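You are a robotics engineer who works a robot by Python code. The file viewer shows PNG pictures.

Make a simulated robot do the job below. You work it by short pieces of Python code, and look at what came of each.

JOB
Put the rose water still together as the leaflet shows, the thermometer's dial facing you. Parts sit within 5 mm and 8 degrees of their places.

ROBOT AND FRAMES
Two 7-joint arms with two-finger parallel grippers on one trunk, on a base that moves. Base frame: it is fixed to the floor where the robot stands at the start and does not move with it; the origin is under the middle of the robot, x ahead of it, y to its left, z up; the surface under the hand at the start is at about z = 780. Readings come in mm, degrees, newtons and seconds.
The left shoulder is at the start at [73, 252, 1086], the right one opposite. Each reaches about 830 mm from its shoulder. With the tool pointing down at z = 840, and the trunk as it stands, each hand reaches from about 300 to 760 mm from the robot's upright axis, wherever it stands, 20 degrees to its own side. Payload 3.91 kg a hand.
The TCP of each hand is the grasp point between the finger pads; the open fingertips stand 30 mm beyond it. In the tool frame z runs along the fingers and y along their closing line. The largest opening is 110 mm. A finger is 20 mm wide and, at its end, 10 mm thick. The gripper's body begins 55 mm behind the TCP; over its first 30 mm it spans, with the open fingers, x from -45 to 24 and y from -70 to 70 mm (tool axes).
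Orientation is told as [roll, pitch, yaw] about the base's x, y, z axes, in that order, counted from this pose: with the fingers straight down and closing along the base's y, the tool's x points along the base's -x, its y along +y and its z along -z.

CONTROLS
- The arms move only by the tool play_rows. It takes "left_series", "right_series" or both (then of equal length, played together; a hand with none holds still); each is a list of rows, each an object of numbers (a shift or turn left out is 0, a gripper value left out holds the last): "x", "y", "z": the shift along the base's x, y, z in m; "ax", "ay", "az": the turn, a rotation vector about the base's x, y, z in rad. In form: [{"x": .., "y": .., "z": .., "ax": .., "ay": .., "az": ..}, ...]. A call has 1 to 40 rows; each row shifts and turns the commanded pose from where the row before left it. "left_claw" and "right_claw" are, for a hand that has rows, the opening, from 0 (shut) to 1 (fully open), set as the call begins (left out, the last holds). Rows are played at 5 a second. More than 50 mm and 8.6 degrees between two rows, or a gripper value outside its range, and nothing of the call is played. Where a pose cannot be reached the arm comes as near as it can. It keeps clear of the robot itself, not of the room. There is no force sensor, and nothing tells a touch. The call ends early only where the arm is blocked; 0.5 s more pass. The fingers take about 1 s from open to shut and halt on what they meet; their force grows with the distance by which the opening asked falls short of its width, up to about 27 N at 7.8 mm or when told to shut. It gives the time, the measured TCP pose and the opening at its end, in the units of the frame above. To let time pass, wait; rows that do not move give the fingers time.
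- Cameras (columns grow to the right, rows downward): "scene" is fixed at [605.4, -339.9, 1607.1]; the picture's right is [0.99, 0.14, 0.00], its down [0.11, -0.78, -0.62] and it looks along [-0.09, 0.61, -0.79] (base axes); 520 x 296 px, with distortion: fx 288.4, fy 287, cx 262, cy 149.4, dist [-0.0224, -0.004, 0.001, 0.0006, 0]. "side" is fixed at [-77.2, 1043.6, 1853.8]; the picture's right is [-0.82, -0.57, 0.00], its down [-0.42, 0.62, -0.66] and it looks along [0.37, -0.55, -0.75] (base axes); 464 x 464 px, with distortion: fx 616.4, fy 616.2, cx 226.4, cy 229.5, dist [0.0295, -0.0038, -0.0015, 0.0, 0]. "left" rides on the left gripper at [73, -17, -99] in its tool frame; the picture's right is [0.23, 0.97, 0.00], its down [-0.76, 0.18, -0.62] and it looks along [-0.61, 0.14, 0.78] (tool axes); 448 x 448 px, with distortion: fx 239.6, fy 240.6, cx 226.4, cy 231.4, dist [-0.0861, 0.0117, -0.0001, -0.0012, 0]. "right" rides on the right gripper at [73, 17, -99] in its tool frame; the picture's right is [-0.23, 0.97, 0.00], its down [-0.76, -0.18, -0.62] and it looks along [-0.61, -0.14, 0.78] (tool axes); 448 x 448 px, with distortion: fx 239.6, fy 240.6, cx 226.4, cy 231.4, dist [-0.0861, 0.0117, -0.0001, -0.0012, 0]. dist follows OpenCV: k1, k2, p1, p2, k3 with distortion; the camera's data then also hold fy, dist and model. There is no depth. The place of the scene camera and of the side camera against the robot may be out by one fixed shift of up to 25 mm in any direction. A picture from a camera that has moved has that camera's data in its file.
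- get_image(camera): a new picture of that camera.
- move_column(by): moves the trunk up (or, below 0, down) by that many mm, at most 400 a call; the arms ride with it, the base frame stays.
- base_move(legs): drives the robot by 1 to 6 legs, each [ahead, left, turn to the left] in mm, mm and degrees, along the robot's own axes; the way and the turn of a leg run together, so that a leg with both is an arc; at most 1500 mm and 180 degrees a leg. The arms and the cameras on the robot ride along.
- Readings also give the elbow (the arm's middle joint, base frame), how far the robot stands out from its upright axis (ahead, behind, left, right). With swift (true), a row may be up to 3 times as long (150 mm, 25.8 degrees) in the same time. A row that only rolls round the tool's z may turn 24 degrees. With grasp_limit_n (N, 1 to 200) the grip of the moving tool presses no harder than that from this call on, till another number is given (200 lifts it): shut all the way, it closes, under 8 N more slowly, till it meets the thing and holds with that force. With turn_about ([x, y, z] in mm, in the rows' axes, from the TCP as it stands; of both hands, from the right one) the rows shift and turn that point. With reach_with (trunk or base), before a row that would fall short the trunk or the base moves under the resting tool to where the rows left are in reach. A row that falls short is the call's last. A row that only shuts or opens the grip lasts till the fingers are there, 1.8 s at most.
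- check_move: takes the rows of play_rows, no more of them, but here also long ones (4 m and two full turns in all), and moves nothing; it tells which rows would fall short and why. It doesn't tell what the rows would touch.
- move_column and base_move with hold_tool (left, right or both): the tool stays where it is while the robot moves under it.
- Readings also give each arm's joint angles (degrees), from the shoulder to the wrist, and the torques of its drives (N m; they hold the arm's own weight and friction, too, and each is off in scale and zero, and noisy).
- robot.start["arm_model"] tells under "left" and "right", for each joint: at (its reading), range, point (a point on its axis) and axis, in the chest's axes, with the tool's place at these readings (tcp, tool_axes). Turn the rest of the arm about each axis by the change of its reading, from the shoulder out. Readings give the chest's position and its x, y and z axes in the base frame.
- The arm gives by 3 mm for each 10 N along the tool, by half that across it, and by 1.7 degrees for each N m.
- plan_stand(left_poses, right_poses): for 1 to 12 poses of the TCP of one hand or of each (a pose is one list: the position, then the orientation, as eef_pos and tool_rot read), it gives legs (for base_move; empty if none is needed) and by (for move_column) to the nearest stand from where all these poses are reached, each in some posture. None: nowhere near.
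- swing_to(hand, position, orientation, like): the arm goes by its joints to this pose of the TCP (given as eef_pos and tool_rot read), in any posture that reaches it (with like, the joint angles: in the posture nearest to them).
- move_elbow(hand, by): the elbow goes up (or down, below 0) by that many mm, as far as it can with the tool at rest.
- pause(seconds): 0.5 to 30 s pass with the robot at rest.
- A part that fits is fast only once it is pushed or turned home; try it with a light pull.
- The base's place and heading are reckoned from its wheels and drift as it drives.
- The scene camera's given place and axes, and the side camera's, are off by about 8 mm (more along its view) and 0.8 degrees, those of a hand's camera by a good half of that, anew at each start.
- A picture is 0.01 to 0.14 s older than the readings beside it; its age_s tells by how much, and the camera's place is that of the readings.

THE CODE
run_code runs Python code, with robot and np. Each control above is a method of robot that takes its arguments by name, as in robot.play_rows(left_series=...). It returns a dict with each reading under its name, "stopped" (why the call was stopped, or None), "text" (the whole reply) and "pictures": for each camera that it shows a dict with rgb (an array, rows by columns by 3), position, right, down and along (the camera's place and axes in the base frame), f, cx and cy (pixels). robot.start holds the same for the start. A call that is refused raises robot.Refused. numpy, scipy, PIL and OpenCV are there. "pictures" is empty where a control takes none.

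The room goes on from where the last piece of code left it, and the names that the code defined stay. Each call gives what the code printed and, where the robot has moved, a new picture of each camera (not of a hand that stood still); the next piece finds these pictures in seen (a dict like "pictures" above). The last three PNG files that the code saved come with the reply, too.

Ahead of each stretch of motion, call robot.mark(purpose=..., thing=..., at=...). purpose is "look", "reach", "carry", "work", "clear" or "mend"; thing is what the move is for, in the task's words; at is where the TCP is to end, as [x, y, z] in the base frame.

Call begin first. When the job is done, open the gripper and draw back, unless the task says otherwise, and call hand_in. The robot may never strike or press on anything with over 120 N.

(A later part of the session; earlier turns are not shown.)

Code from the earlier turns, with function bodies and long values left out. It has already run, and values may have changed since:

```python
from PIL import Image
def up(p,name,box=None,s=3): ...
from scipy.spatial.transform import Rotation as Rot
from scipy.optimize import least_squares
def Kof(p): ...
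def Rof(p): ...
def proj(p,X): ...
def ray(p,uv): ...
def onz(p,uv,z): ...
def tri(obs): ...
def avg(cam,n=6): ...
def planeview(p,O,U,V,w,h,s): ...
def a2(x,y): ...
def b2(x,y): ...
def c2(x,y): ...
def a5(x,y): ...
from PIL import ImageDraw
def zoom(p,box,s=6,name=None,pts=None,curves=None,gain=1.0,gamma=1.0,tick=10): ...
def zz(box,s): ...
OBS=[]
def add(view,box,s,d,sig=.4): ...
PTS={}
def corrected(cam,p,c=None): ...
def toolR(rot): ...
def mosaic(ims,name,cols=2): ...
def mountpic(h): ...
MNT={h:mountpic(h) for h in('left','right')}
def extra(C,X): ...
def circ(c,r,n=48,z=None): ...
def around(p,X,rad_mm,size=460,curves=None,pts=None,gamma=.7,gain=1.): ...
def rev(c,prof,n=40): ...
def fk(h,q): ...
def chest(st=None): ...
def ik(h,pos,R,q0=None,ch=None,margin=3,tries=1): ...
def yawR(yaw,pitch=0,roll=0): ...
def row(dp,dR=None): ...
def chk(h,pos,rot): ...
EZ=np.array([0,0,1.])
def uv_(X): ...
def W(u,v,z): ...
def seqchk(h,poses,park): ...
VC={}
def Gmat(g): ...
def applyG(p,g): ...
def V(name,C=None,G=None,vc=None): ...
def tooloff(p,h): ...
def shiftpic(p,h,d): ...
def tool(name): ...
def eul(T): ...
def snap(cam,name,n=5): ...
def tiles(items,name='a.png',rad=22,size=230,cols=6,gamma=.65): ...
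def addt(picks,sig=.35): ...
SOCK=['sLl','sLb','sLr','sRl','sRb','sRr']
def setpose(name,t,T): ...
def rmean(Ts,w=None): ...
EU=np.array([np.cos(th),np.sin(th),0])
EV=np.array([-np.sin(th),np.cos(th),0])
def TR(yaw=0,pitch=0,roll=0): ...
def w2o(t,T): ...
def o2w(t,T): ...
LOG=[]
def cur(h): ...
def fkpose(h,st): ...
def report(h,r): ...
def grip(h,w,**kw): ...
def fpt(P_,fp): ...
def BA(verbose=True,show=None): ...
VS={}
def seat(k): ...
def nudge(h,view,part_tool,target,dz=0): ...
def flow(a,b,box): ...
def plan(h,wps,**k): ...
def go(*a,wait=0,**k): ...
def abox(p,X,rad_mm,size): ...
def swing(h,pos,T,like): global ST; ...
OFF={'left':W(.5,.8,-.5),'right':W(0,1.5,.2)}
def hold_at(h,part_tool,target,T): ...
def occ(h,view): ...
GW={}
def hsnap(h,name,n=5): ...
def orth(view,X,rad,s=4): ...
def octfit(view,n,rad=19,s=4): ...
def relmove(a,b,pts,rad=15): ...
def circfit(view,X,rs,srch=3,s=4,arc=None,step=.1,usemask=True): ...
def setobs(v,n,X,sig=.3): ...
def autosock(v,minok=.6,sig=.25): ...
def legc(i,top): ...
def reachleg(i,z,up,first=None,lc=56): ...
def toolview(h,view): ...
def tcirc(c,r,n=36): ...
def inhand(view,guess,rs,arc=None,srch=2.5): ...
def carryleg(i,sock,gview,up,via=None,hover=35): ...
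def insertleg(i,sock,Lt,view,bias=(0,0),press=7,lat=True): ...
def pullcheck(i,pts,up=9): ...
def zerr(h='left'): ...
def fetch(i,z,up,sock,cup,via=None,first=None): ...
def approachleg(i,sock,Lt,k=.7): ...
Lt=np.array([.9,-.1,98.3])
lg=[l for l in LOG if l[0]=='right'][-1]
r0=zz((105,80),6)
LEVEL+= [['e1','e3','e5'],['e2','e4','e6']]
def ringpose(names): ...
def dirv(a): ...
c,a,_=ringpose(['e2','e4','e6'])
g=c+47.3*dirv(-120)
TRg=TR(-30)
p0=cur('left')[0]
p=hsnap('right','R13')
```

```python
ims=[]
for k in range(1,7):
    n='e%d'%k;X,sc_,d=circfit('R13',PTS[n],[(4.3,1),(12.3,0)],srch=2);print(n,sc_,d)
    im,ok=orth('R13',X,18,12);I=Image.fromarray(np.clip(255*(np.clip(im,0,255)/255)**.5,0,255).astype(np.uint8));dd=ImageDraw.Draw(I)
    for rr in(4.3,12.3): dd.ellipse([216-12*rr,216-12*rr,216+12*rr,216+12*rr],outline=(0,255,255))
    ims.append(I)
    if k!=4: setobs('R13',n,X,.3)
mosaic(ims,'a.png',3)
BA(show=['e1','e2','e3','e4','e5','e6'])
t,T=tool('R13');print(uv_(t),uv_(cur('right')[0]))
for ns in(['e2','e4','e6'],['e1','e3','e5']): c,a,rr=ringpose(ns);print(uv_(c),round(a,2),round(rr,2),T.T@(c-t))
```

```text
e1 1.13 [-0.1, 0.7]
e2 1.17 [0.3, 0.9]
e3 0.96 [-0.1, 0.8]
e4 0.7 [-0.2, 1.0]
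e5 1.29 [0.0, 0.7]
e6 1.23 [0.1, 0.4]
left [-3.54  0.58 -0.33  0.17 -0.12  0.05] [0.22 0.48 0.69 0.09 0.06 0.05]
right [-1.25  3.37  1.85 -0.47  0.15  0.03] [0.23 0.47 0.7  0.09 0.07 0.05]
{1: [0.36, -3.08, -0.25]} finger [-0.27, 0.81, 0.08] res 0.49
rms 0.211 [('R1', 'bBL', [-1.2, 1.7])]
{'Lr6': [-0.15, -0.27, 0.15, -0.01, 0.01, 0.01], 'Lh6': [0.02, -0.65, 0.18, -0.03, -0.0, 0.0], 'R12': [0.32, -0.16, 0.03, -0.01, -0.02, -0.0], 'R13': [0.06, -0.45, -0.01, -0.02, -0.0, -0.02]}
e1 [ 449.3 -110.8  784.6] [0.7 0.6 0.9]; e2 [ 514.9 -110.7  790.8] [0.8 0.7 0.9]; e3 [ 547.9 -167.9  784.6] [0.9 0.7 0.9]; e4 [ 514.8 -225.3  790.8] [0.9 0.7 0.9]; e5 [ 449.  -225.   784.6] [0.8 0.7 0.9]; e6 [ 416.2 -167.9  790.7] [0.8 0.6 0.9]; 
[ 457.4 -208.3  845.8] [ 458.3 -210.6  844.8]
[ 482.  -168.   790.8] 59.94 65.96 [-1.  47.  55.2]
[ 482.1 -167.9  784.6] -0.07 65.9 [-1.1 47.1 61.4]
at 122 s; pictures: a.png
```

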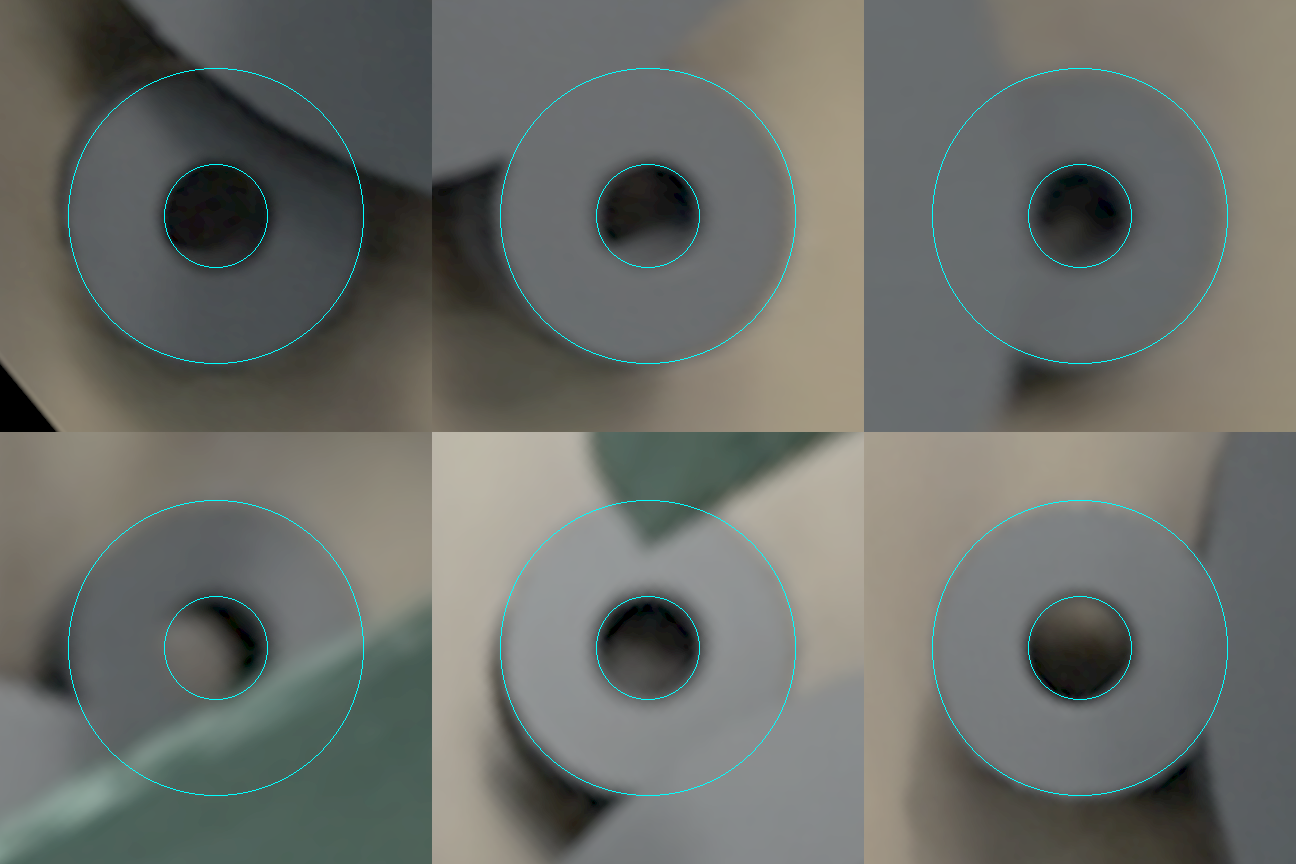

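```python
c,a,_=ringpose(['e2','e4','e6'])
q=nudge('right','R13',[0,46.9,55.2],c)
r=go(right=[(q+[0,0,-30.9],None,10)])
p=hsnap('right','R14');t,T=tool('R14')
def eyefit(view,names,srch=2):
    out={}
    for n in names:
        X,sc_,d=circfit(view,PTS[n],[(4.3,1),(12.3,0)],srch=srch);out[n]=X;print(n,sc_,d,end='; ')
    print();return out
def localize(view,found,sig=.3):
    """tool pose of a view from known points found in it"""
    uv={n:proj(V(view),X)[0] for n,X in found.items()}
    def f(d):
        p=V(view,vc={view:d});return np.r_[np.concatenate([(proj(p,PTS[n])[0]-uv[n])/sig for n in uv]),d/VS.get(view,np.array([1,1,1,.08,.08,.08]))]
    s=least_squares(f,np.zeros(6));VC[view]=s.x;print('localize',uv_(s.x[:3]),s.x[3:].round(2).tolist(),'res',np.abs(s.fun[:-6]*sig).max().round(2));return tool(view)
t,T=localize('R14',eyefit('R14',['e1','e2','e6']));print(uv_(t),'lower ring top in tool',T.T@(PTS['e5']-t))
```

```text
correction [ 0.9 -0.4  0. ]
right cmd [ 459.2 -211.   813.9] | eef [0.5, 1.7, 1.3] [0.17, -0.1, -0.15] cam [0.4, 2.7, 1.4] [0.08, -0.18, -0.07] fk [1.4, 3.0, 2.4] [0.09, -0.15, -0.02] | grip 34.5 q [109.0, 70.0, -92.0, 121.0, -100.0, 81.0, -99.0] tq [10.28, 1.29, 5.76, 0.12, -0.19, -0.3, 0.0] chest [66.3, 151.1, 1099.4]
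rows 4 t 122.9
e1 0.97 [0.2, 0.0]; e2 1.19 [-0.2, -0.1]; e6 1.24 [0.2, 0.1]; 
localize [-0.2 -0.1  0.4] [0.01, -0.01, 0.01] res 0.16
[ 459.4 -208.9  815.6] lower ring top in tool [  1.  -19.2  31. ]
at 123 s; pictures: scene, right, side
```

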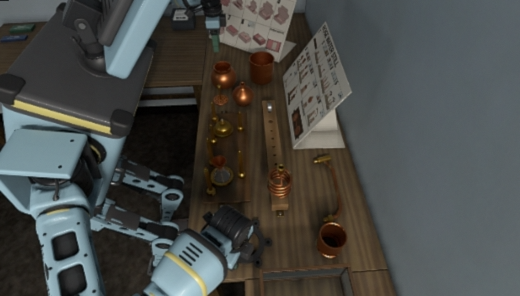

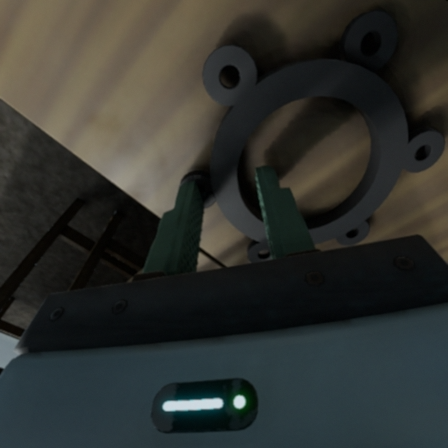

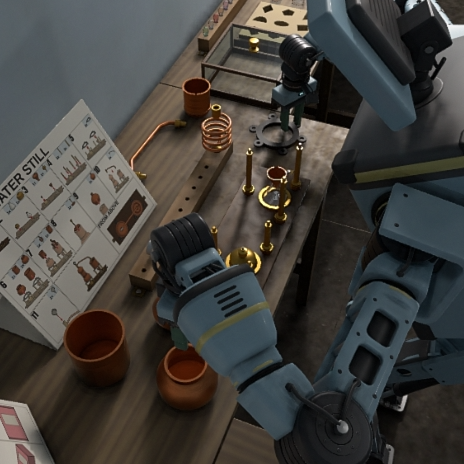

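```python
r=go(right=[(cur('right')[0]+[0,0,1.0],None,3)],rc=0,grasp_limit_n=200)
if r['right_grip_width']>17: r=grip('right',0)
p=hsnap('right','R15')
f=eyefit('R15',['e1','e2','e6'],3);t,T=tool('R15')
for n in f: print(n,T.T@(f[n]-t))
zoom(p,(170,10,448,270),4.5,'b.png',gamma=.55,tick=20)
```

```text
right cmd [ 459.2 -211.   814.9] | eef [0.7, 1.6, 0.2] [-0.14, -0.04, -0.05] cam [1.3, 2.1, 0.8] [-0.09, -0.22, -0.02] fk [2.3, 3.2, 1.7] [-0.03, -0.24, -0.1] | grip 15.7 q [109.0, 70.0, -92.0, 121.0, -100.0, 81.0, -99.0] tq [11.49, 1.6, 5.96, 0.52, 0.04, -0.13, -0.04] chest [66.7, 151.0, 1099.3]
rows 1 t 123.5
e1 0.55 [2.9, 3.0]; e2 1.0 [3.0, -1.9]; e6 1.25 [1.9, 2.6]; 
e1 [57.7 83.8 30.6]
e2 [ -1.6 112.5  24.5]
e6 [58.5 16.9 24.5]
at 124 s; pictures: scene, right, side, b.png
```

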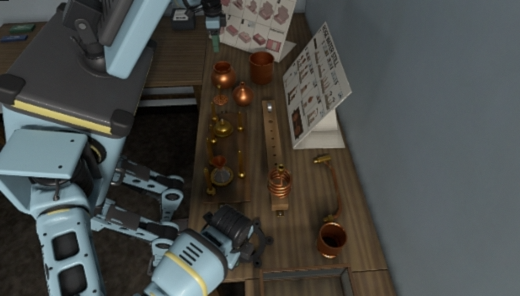

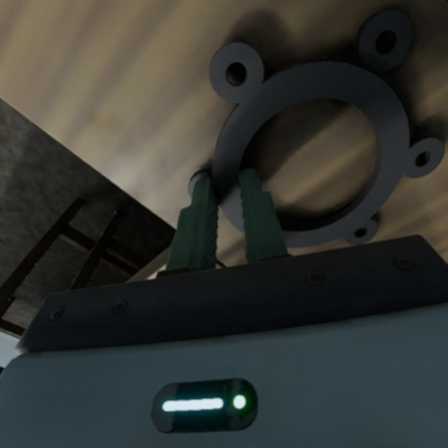

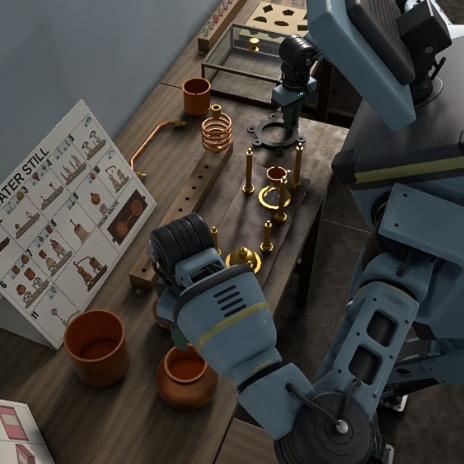

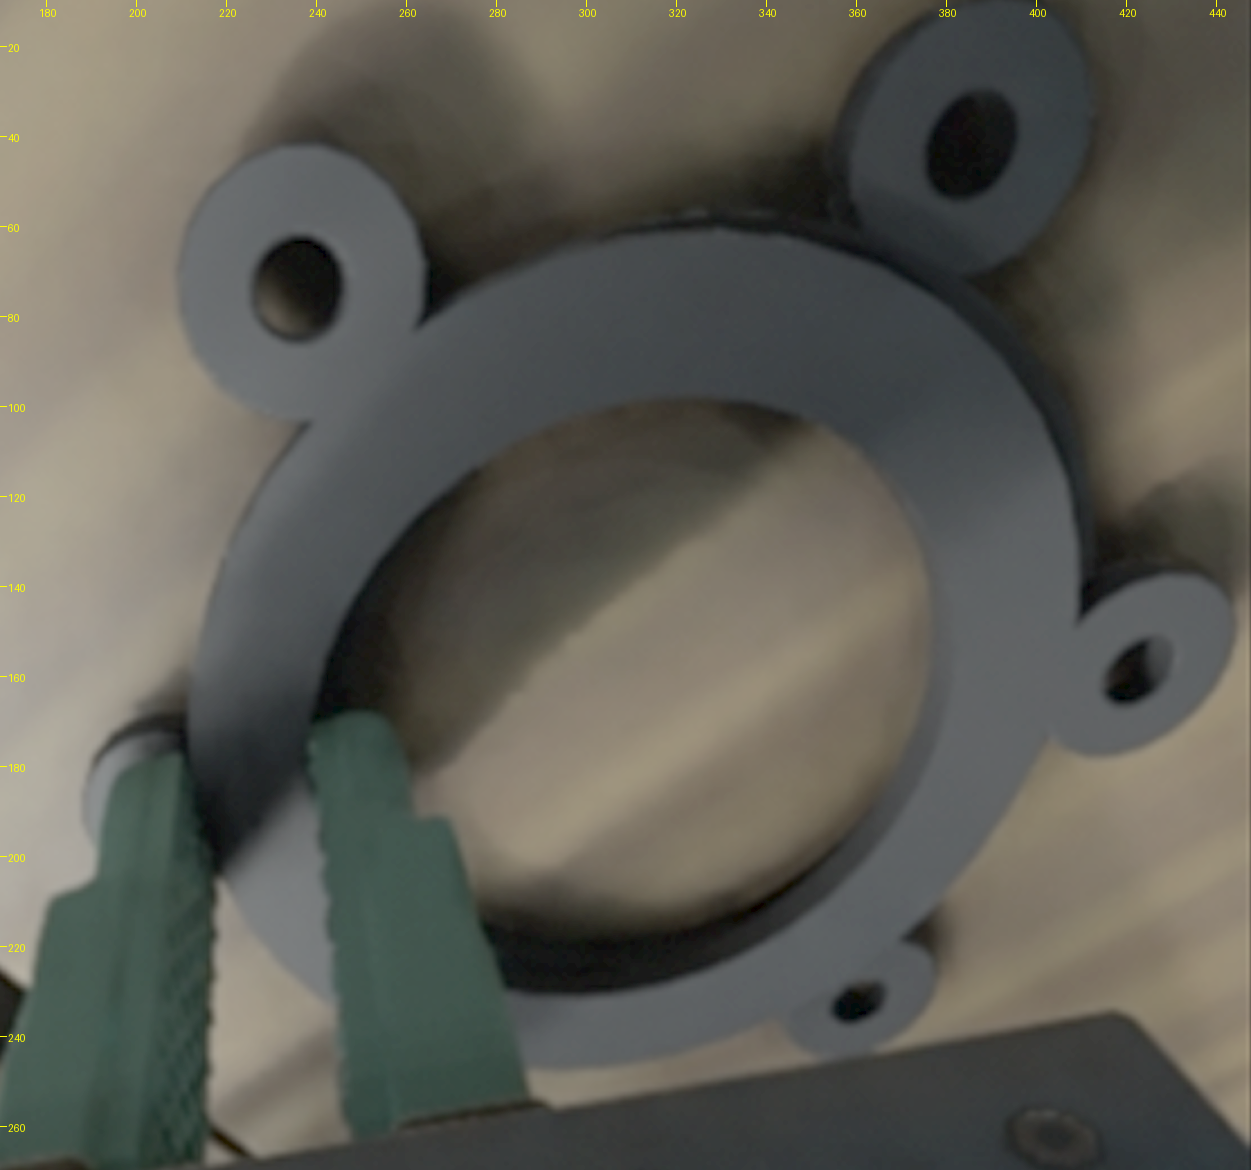

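```python
c=seat('L');robot.mark(purpose='carry',thing='ring for the short legs',at=np.r_[(c+47*dirv(-60))[:2],903].round().tolist())
r=go(right=[(cur('right')[0]+[0,0,45],None,14)])
p=hsnap('right','R16');snap('side','sd8',10);t,T=tool('R16')
def ringmodel(x):
    """x: centre (3) in the tool frame, tilt about tool x and y, turn (deg); top face"""
    R=Rot.from_euler('zxy',[x[5],x[3],x[4]],degrees=True).as_matrix();return np.array(x[:3]),R
def ringpts(x,n=72):
    c,R=ringmodel(x);a=np.linspace(0,2*np.pi,n,endpoint=False);e=np.c_[np.cos(a),np.sin(a),0*a];eyes=np.array([[66*np.cos(b),66*np.sin(b),0] for b in np.radians(EYE0+np.array([0,120,240]))])
    return [c+(e*40)@R.T,c+(e*55)@R.T]+[c+(q+e[::3]*4.3)@R.T for q in eyes]+[c+(q+e[::3]*12.3)@R.T for q in eyes],c+eyes@R.T
EYE0=90
x0=np.array([1.5,46.8,24.5,0,0,2.7]);tv=toolview('right','R16')
zoom(tv,(170,10,448,270),4.5,'b.png',gamma=.55,tick=20,curves=[proj(tv,q) for q in ringpts(x0)[0]])
mosaic([around(V('sd8'),t+T@x0[:3]-[0,0,20],110,900,curves=[t+q@T.T for q in ringpts(x0)[0]])],'a.png',1)
```

```text
right cmd [ 459.2 -211.   859.9] | eef [0.4, 1.8, -0.5] [0.07, -0.27, 0.05] cam [1.3, 1.2, -0.6] [0.07, -0.33, -0.04] fk [-0.1, 1.7, 0.4] [0.04, -0.18, -0.08] | grip 0.3 q [113.0, 71.0, -88.0, 123.0, -95.0, 86.0, -99.0] tq [12.88, 1.4, 7.19, -0.01, 0.04, 0.07, -0.07] chest [65.5, 149.4, 1099.9]
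rows 5 t 124.8
at 125 s; pictures: scene, right, side, b.png, a.png
```

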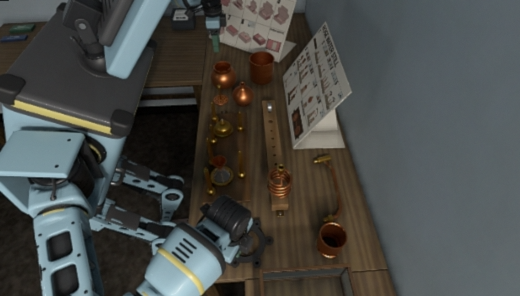

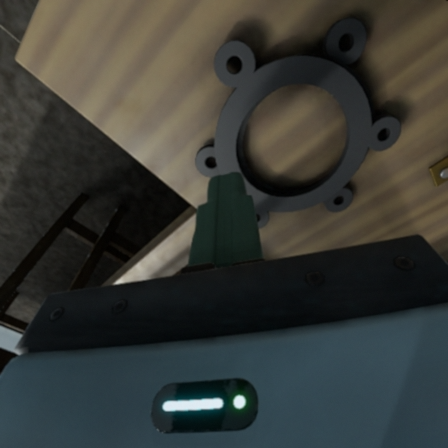

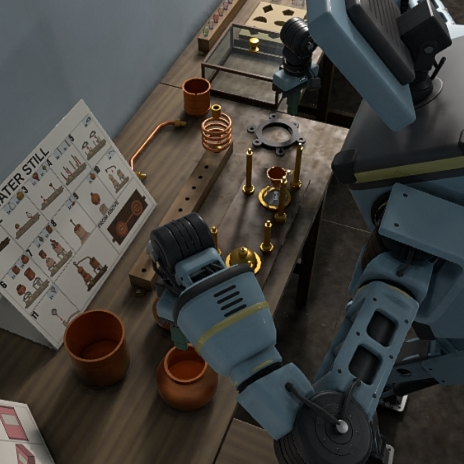

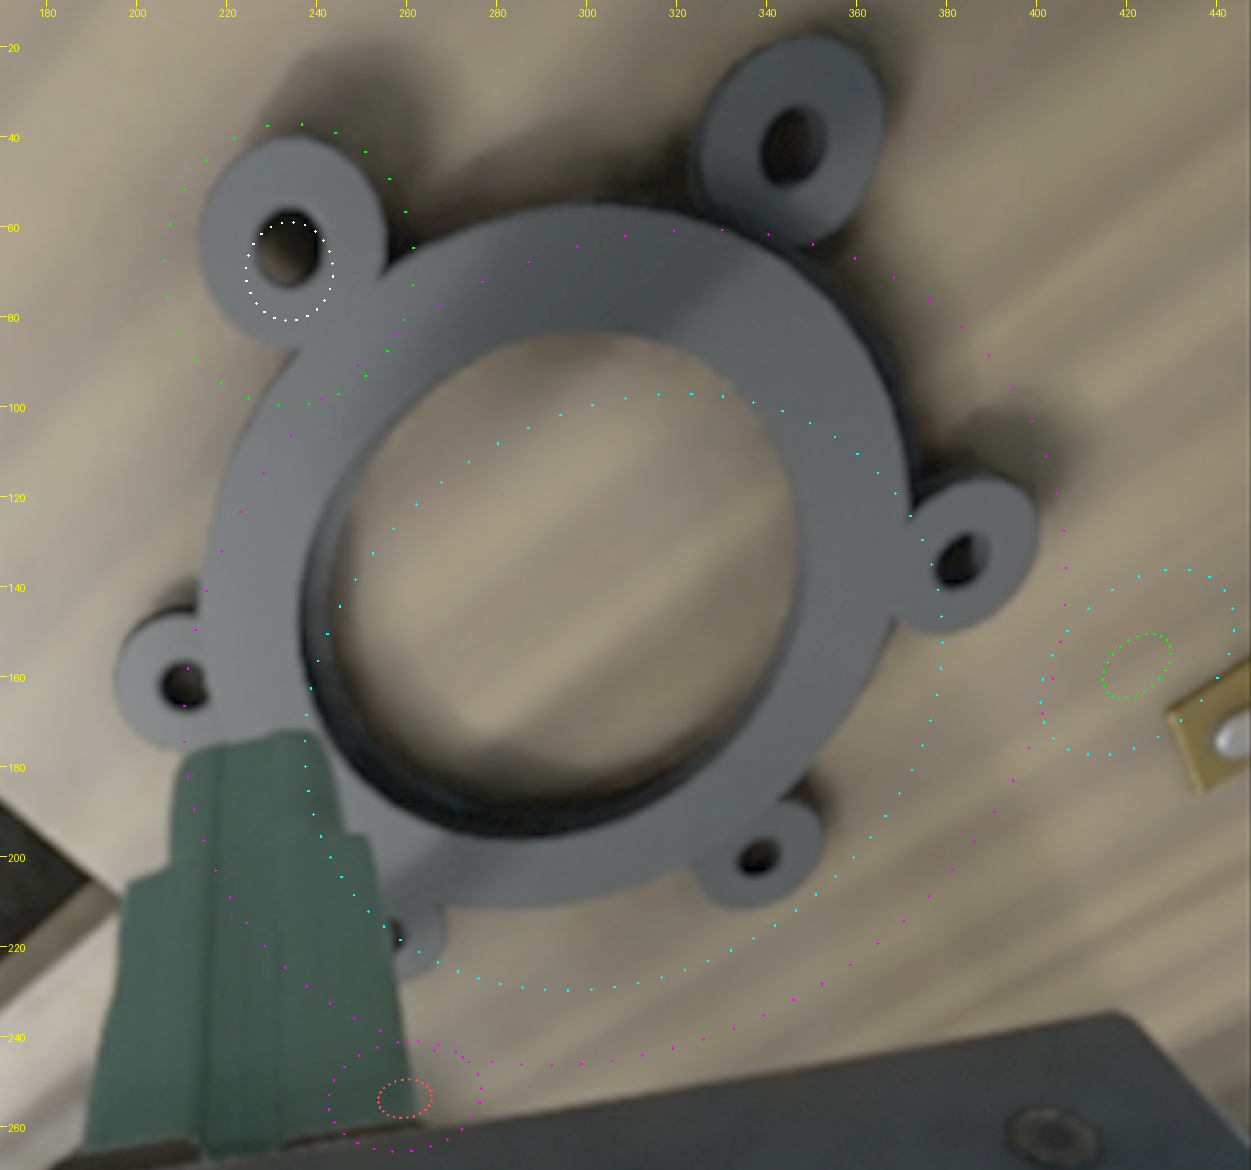

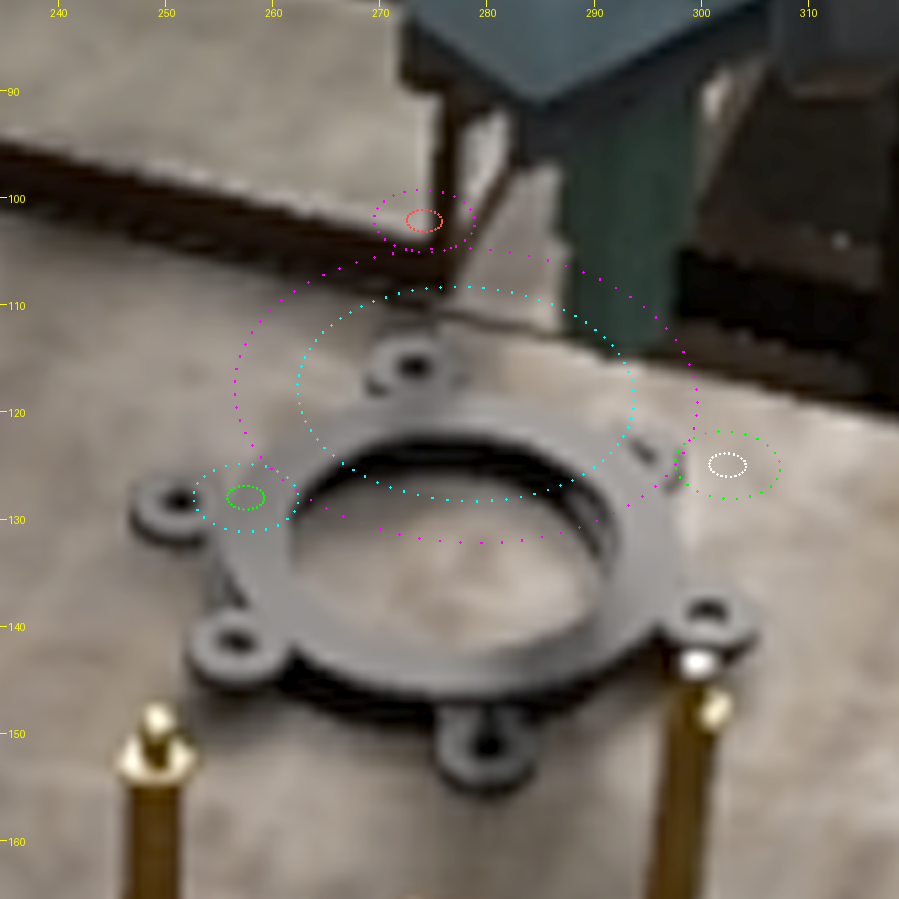

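```python
for k in range(1,7):
    for o in list(OBS): pass
p=V('R16');z4=zz((170,10),4.5)
new={'g6':(289,248,790.8),'g2':(963,559,790.8),'g1':(794,146,784.6),'g3':(760,857,784.6),'g5':(185,686,784.6)}
for n,(x,y,z) in new.items(): PTS[n]=onz(p,z4(x,y),z)
f=eyefit('R16',['g6','g2','g1','g3']);PTS.update(f)
def ring2(A,B_,side):
    d=B_-A;m=(A+B_)/2;n=np.cross(EZ,d)/np.linalg.norm(d);c=m+side*n*33.0;a=np.degrees(np.arctan2(*uv_(A-c)[1::-1]));return c,a,np.linalg.norm(d)
c1,a1,d1=ring2(PTS['g6'],PTS['g2'],-1);c2,a2_,d2=ring2(PTS['g1'],PTS['g3'],-1)
print(uv_(c1),a1,d1,uv_(c2),a2_,d2)
print(circfit('R16',c1,[(40,0),(55,0)],srch=2)[1:])
m=corrected('right',MNT['right']);z8=zz((160,150),8)
for xy in[(873,122),(905,113),(960,99),(1000,112),(1030,150),(1055,205),(1080,275)]:
    d=ray(m,z8(*xy))[0];print(xy,[m['position']+d*(x-m['position'][0])/d[0] for x in(9.7,7)])
mosaic([zoom(V('R2'),(255,150,320,215),10,gamma=.6),zoom(V('R16'),(195,160,260,225),10,gamma=.6),zoom(V('L15'),(140,160,205,225),10,gamma=.6),zoom(V('L15'),(270,185,335,250),10,gamma=.6)],'a.png')
```

```text
g6 1.27 [0.0, 0.0]; g2 1.17 [0.1, -0.2]; g1 1.16 [0.0, -0.2]; g3 0.98 [0.0, -0.1]; 
[ 483.4 -167.8  790.8] 177.0288710536851 114.19400492730476 [ 486.5 -163.2  784.6] 119.68766256878989 114.11695749237802
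(0.8, [-0.5, 0.6])
(873, 122) [array([ 9.7, 26.1, 29.5]), array([ 7. , 26.6, 35.3])]
(905, 113) [array([ 9.7, 28.5, 29.9]), array([ 7. , 29.1, 35.7])]
(960, 99) [array([ 9.7, 32.5, 30.3]), array([ 7. , 33.3, 36.2])]
(1000, 112) [array([ 9.7, 34.7, 26.9]), array([ 7. , 35.6, 32.6])]
(1030, 150) [array([ 9.7, 35.4, 20.3]), array([ 7. , 36.4, 25.7])]
(1055, 205) [array([ 9.7, 35.3, 12. ]), array([ 7. , 36.2, 17.1])]
(1080, 275) [array([ 9.7, 34.8,  2.9]), array([ 7. , 35.7,  7.5])]
at 125 s; pictures: a.png
```

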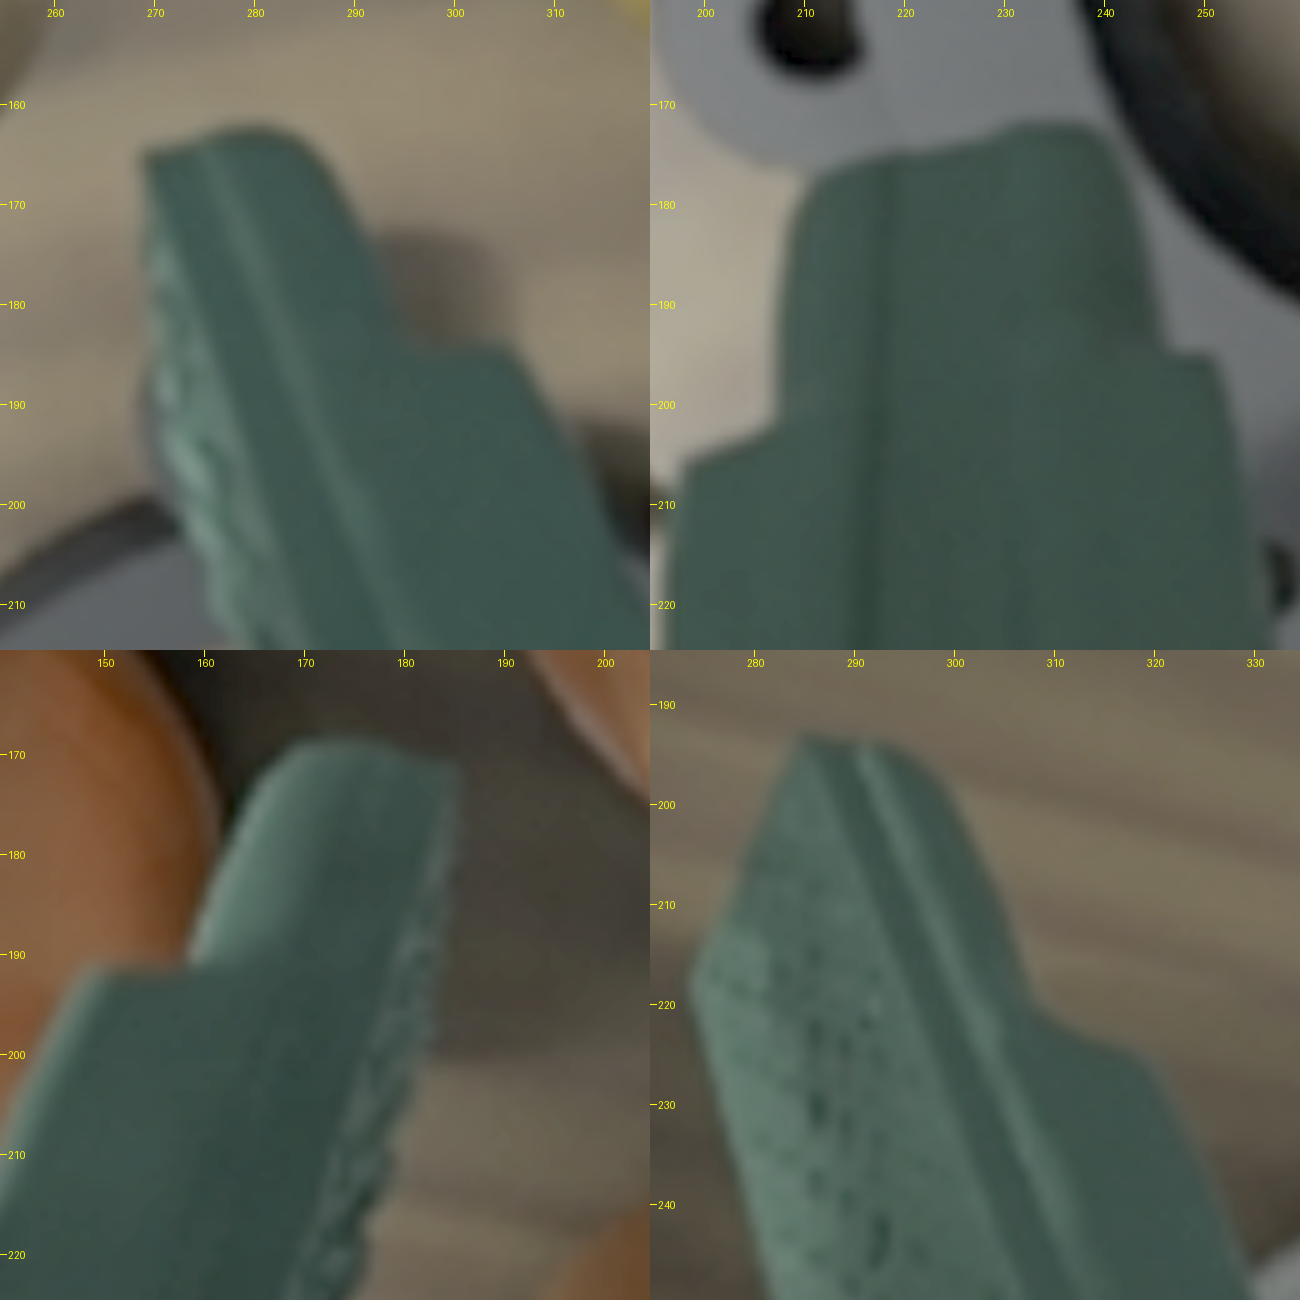

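```python
robot.mark(purpose='mend',thing='top ring (grip anew, from inside)',at=np.r_[c1[:2],816].round().tolist())
TRg=TR(-33);OFF['right']=W(.3,2.,.7)
r=go(right=[(np.r_[c1[:2],855]-OFF['right'],TRg,25,15),(np.r_[c1[:2],828]-OFF['right'],None,12)],rc=50)
p=hsnap('right','R17')
t,T=localize('R17',eyefit('R17',['g1','g2','g6'],3));print(uv_(t),'top ring centre in tool',T.T@(c1-t))
zoom(p,(90,10,400,270),4,'b.png',gamma=.55,tick=20)
```

```text
right cmd [ 483.1 -169.8  827.3] | eef [0.4, 3.0, 0.7] [0.0, 0.0, 0.05] cam [0.5, 1.3, 1.1] [-0.03, -0.17, 0.0] fk [-0.2, 2.4, 1.1] [0.02, -0.02, 0.02] | grip 50.0 q [109.0, 62.0, -89.0, 118.0, -99.0, 84.0, -91.0] tq [14.11, 1.86, 7.3, 1.07, -0.1, -0.12, 0.03] chest [65.4, 149.5, 1099.9]
rows 6 t 126.5
g1 1.23 [-0.6, 0.4]; g2 1.3 [-0.1, 0.5]; g6 1.19 [-0.4, 0.5]; 
localize [ 0.5 -0.5 -0.2] [-0.01, 0.02, -0.01] res 0.35
[ 484.1 -168.1  828. ] top ring centre in tool [ 0.8 -0.1 37.2]
at 126 s; pictures: scene, right, side, b.png
```

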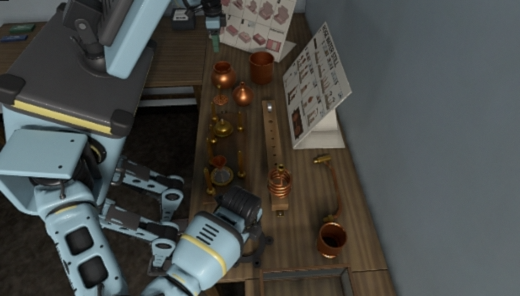

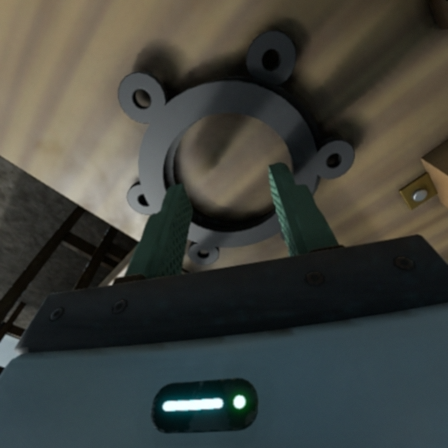

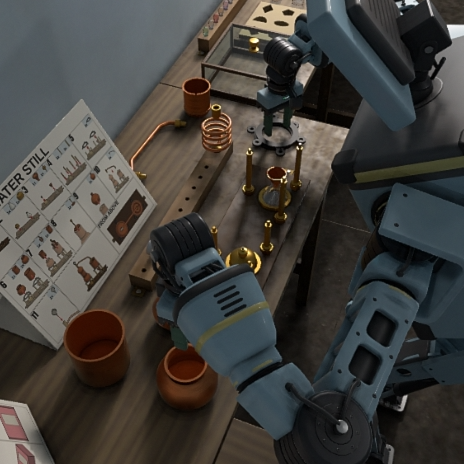

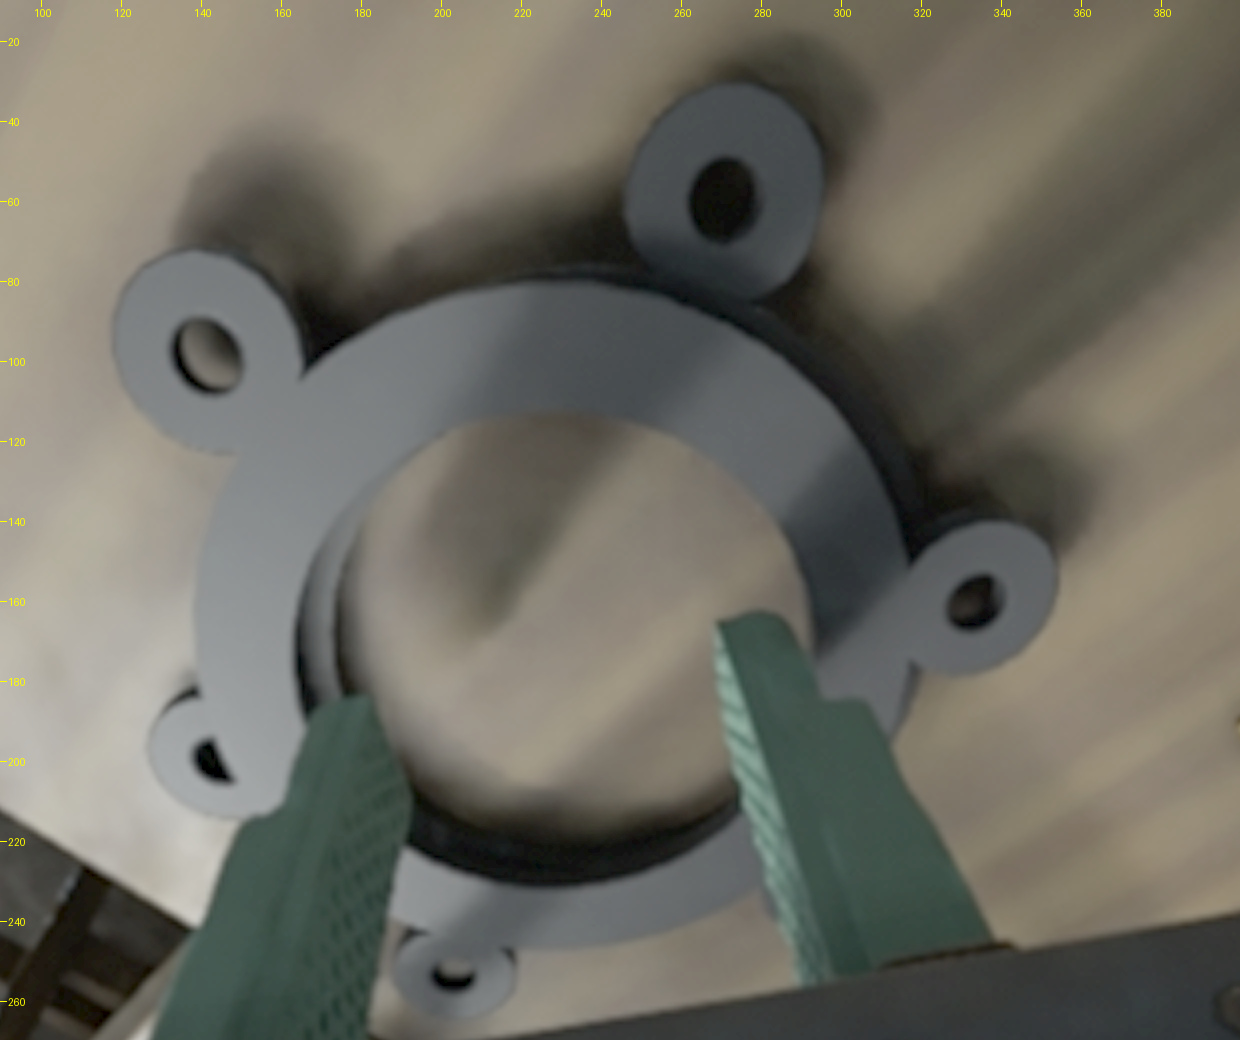

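```python
q=nudge('right','R17',[0,0,37.2],c1)
r=go(right=[(q+[0,0,-12.0],None,6)])
p=hsnap('right','R18');t,T=localize('R18',eyefit('R18',['g1','g2','g6'],3));print(uv_(t),'top ring centre in tool',T.T@(c1-t))
r=grip('right',72)
p=hsnap('right','R19');eyefit('R19',['g1','g2','g6'],3)
zoom(p,(90,10,400,270),4,'b.png',gamma=.55,tick=20)
```

```text
correction [-0.7  0.3  0. ]
right cmd [ 482.5 -169.4  815.3] | eef [-0.4, 2.8, -0.2] [0.0, 0.0, -0.05] cam [1.1, 1.8, 0.8] [-0.11, -0.14, 0.0] fk [-0.3, 1.5, 1.7] [-0.02, -0.1, -0.08] | grip 50.0 q [108.0, 62.0, -90.0, 118.0, -101.0, 83.0, -91.0] tq [14.58, 1.25, 7.34, 0.72, -0.01, 0.09, 0.0] chest [65.4, 149.4, 1099.9]
rows 3 t 127.4
g1 1.23 [-0.3, 0.9]; g2 1.31 [-0.3, 0.9]; g6 1.29 [0.1, 1.4]; 
localize [ 0.1 -1.   0.7] [-0.02, 0.02, 0.01] res 0.29
[ 482.9 -168.1  816.3] top ring centre in tool [-0.3  0.6 25.5]
right cmd [ 482.5 -169.4  815.3] | eef [-0.3, 2.8, 0.0] [0.0, 0.0, -0.05] cam [1.2, 1.8, 1.1] [-0.11, -0.16, 0.01] fk [-0.3, 1.6, 1.6] [-0.02, -0.1, -0.07] | grip 62.3 q [108.0, 62.0, -90.0, 118.0, -101.0, 83.0, -91.0] tq [13.69, 1.98, 6.97, 1.16, 0.08, 0.02, -0.04] chest [65.4, 149.5, 1099.8]
rows 1 t 132.6
g1 1.2 [-0.4, 0.8]; g2 1.35 [-0.5, 0.2]; g6 1.24 [-0.5, 0.6];
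at 134 s; pictures: scene, right, side, b.png
```

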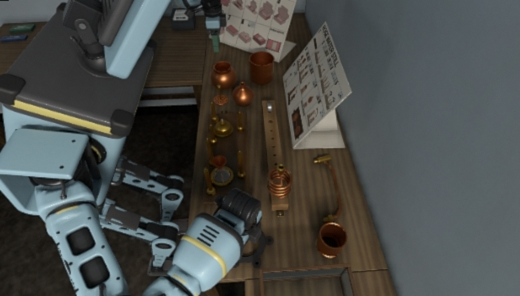

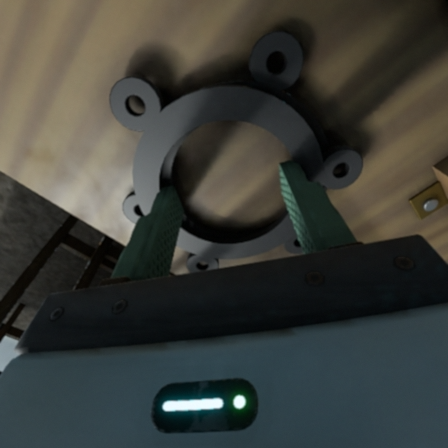

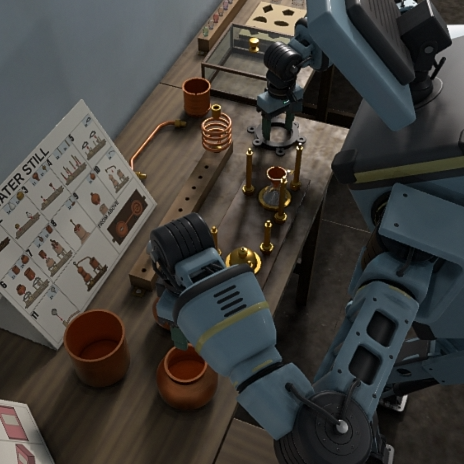

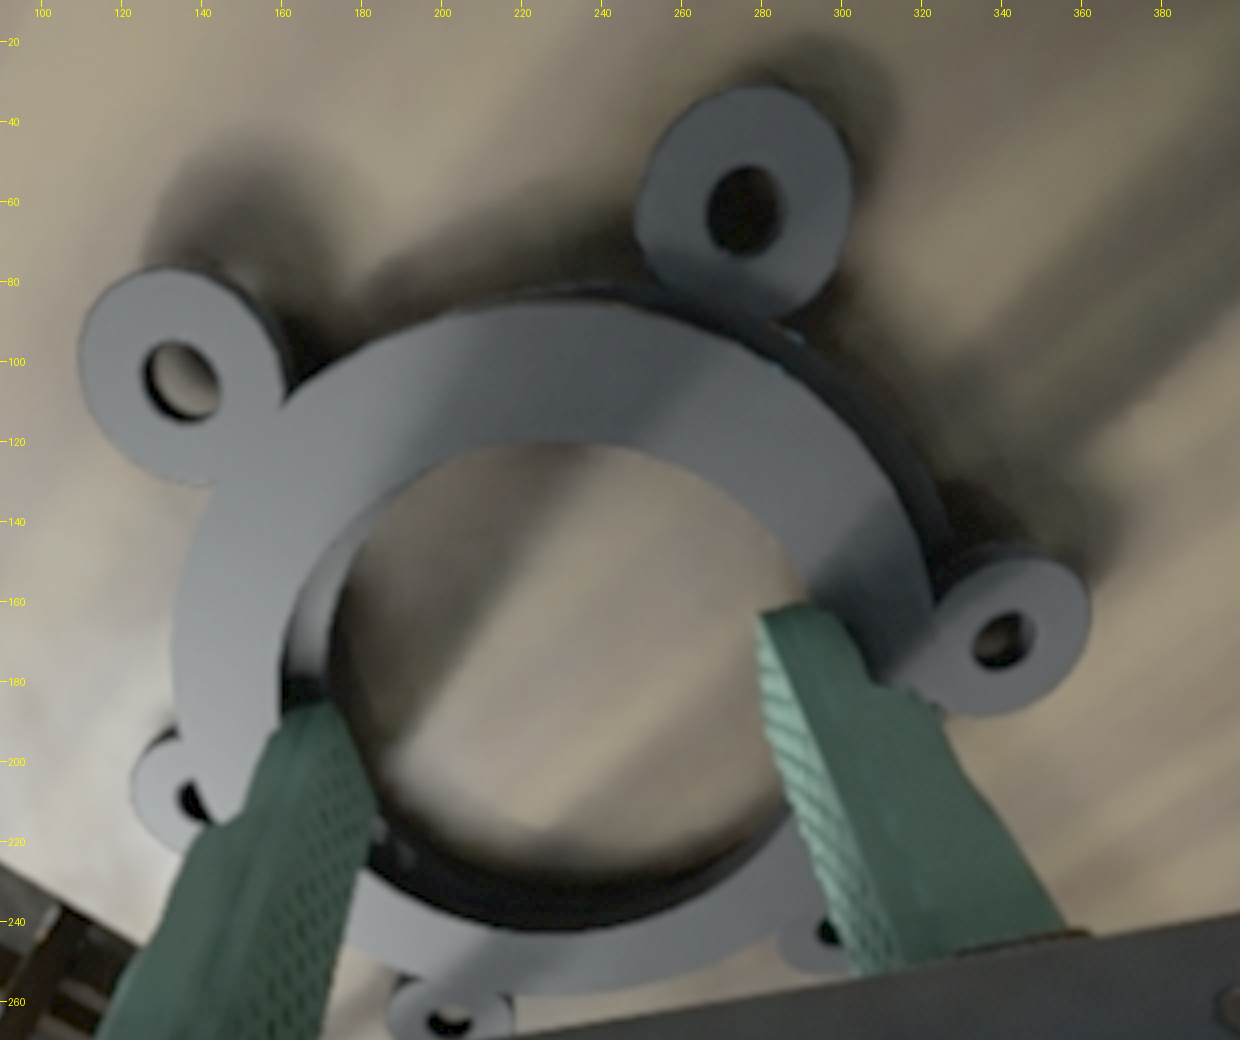

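```python
c=seat('L');robot.mark(purpose='carry',thing='ring for the short legs',at=np.r_[c[:2],903].round().tolist())
r=go(right=[(cur('right')[0]+[0,0,20],None,7)])
p=hsnap('right','R20');print(flow('R19','R20',(122,90,150,120)),flow('R19','R20',(326,155,352,182)))
zoom(p,(90,10,400,270),4,'b.png',gamma=.55,tick=20)
```

```text
right cmd [ 482.5 -169.4  835.3] | eef [1.9, 0.8, -0.7] [0.0, 0.0, -0.05] cam [1.0, 0.4, 0.6] [-0.03, -0.18, 0.0] fk [0.6, 0.6, -0.0] [-0.07, -0.06, -0.02] | grip 62.3 q [109.0, 62.0, -88.0, 118.0, -99.0, 85.0, -91.0] tq [15.71, 1.86, 8.23, 0.88, 0.05, 0.08, -0.08] chest [65.6, 149.4, 1099.8]
rows 4 t 136.3
[-7.63, 10.28, 0.45] [1.83, 6.9, 0.49]
at 138 s; pictures: scene, right, side, b.png
```

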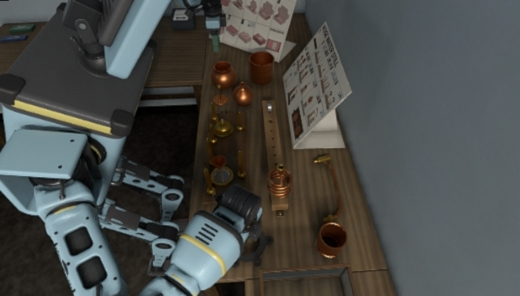

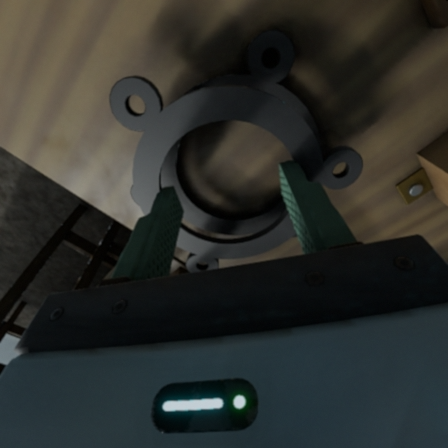

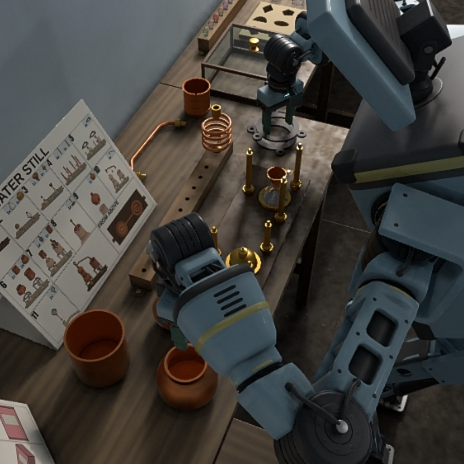

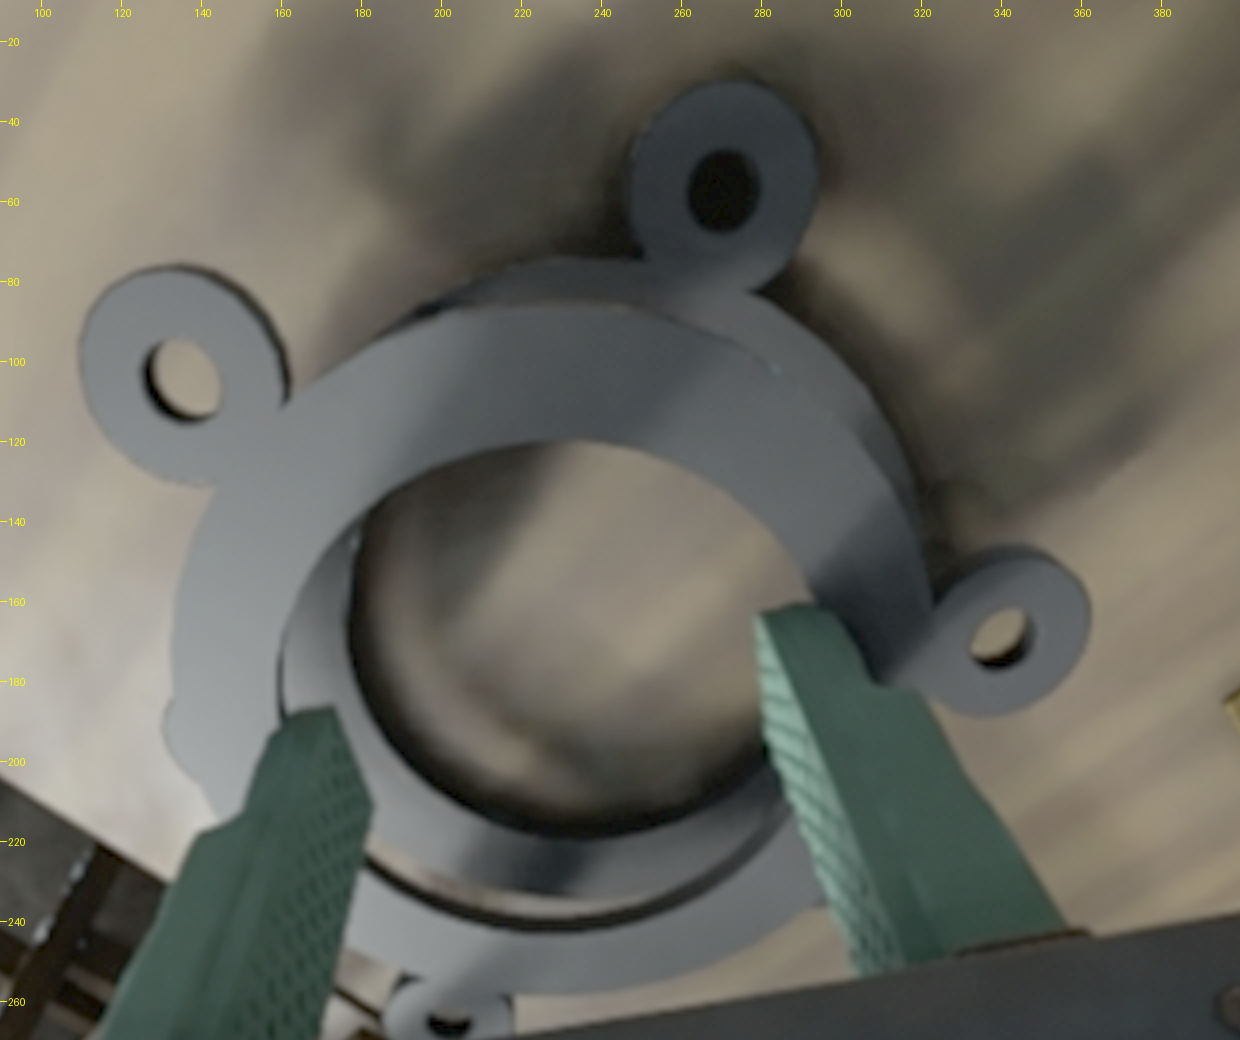

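```python
for n in SOCK: PTS['t'+n[1:]]=PTS[n]+[0,0,82.7 if n[1]=='L' else 122.7]
def heldeyes(view,guess,srch=2):
    out=[]
    for g in guess:
        X,sc_=inhand(view,g,[(4.3,0),(12.3,0)],srch=srch);out.append(X);print(X,sc_,end='; ')
    print();return out
E=heldeyes('R20',[[57,-33,25.5],[0,66,25.5]])
c=seat('L');p0=cur('right')[0];TRp=TR(30);tg=np.r_[c[:2],930]-OFF['right']
r=go(right=[(np.r_[p0[:2],985],None,25,45),(np.r_[tg[:2],985],TRp,35,22),(tg,None,14)])
p=hsnap('right','R21');t,T=tool('R21');E=heldeyes('R21',E)
zoom(p,(60,0,448,280),3.6,'b.png',gamma=.55,tick=20,pts=proj(p,[PTS[k] for k in('tLl','tLb','tLr','sLl','sLb','sLr','scL','tRl')]))
```

```text
[ 57.1 -33.3  25.5] 1.13; [-0.3 65.9 25.5] 1.12; 
right cmd [411.7 270.  929.3] | eef [0.6, 1.1, -0.3] [-0.14, 0.04, 0.05] cam [-0.5, 0.8, -0.3] [-0.06, 0.04, 0.06] fk [-0.3, 0.1, -1.3] [-0.13, 0.09, 0.02] | grip 62.3 q [124.0, -10.0, -87.0, 90.0, -87.0, 93.0, -110.0] tq [17.88, 0.13, 8.88, -0.22, -0.05, -0.06, 0.01] chest [66.6, 149.1, 1095.9]
rows 24 t 145.3
[ 57.4 -31.9  25.5] 0.98; [ 0.  66.  25.5] 1.08;
at 147 s; pictures: scene, right, side, b.png
```

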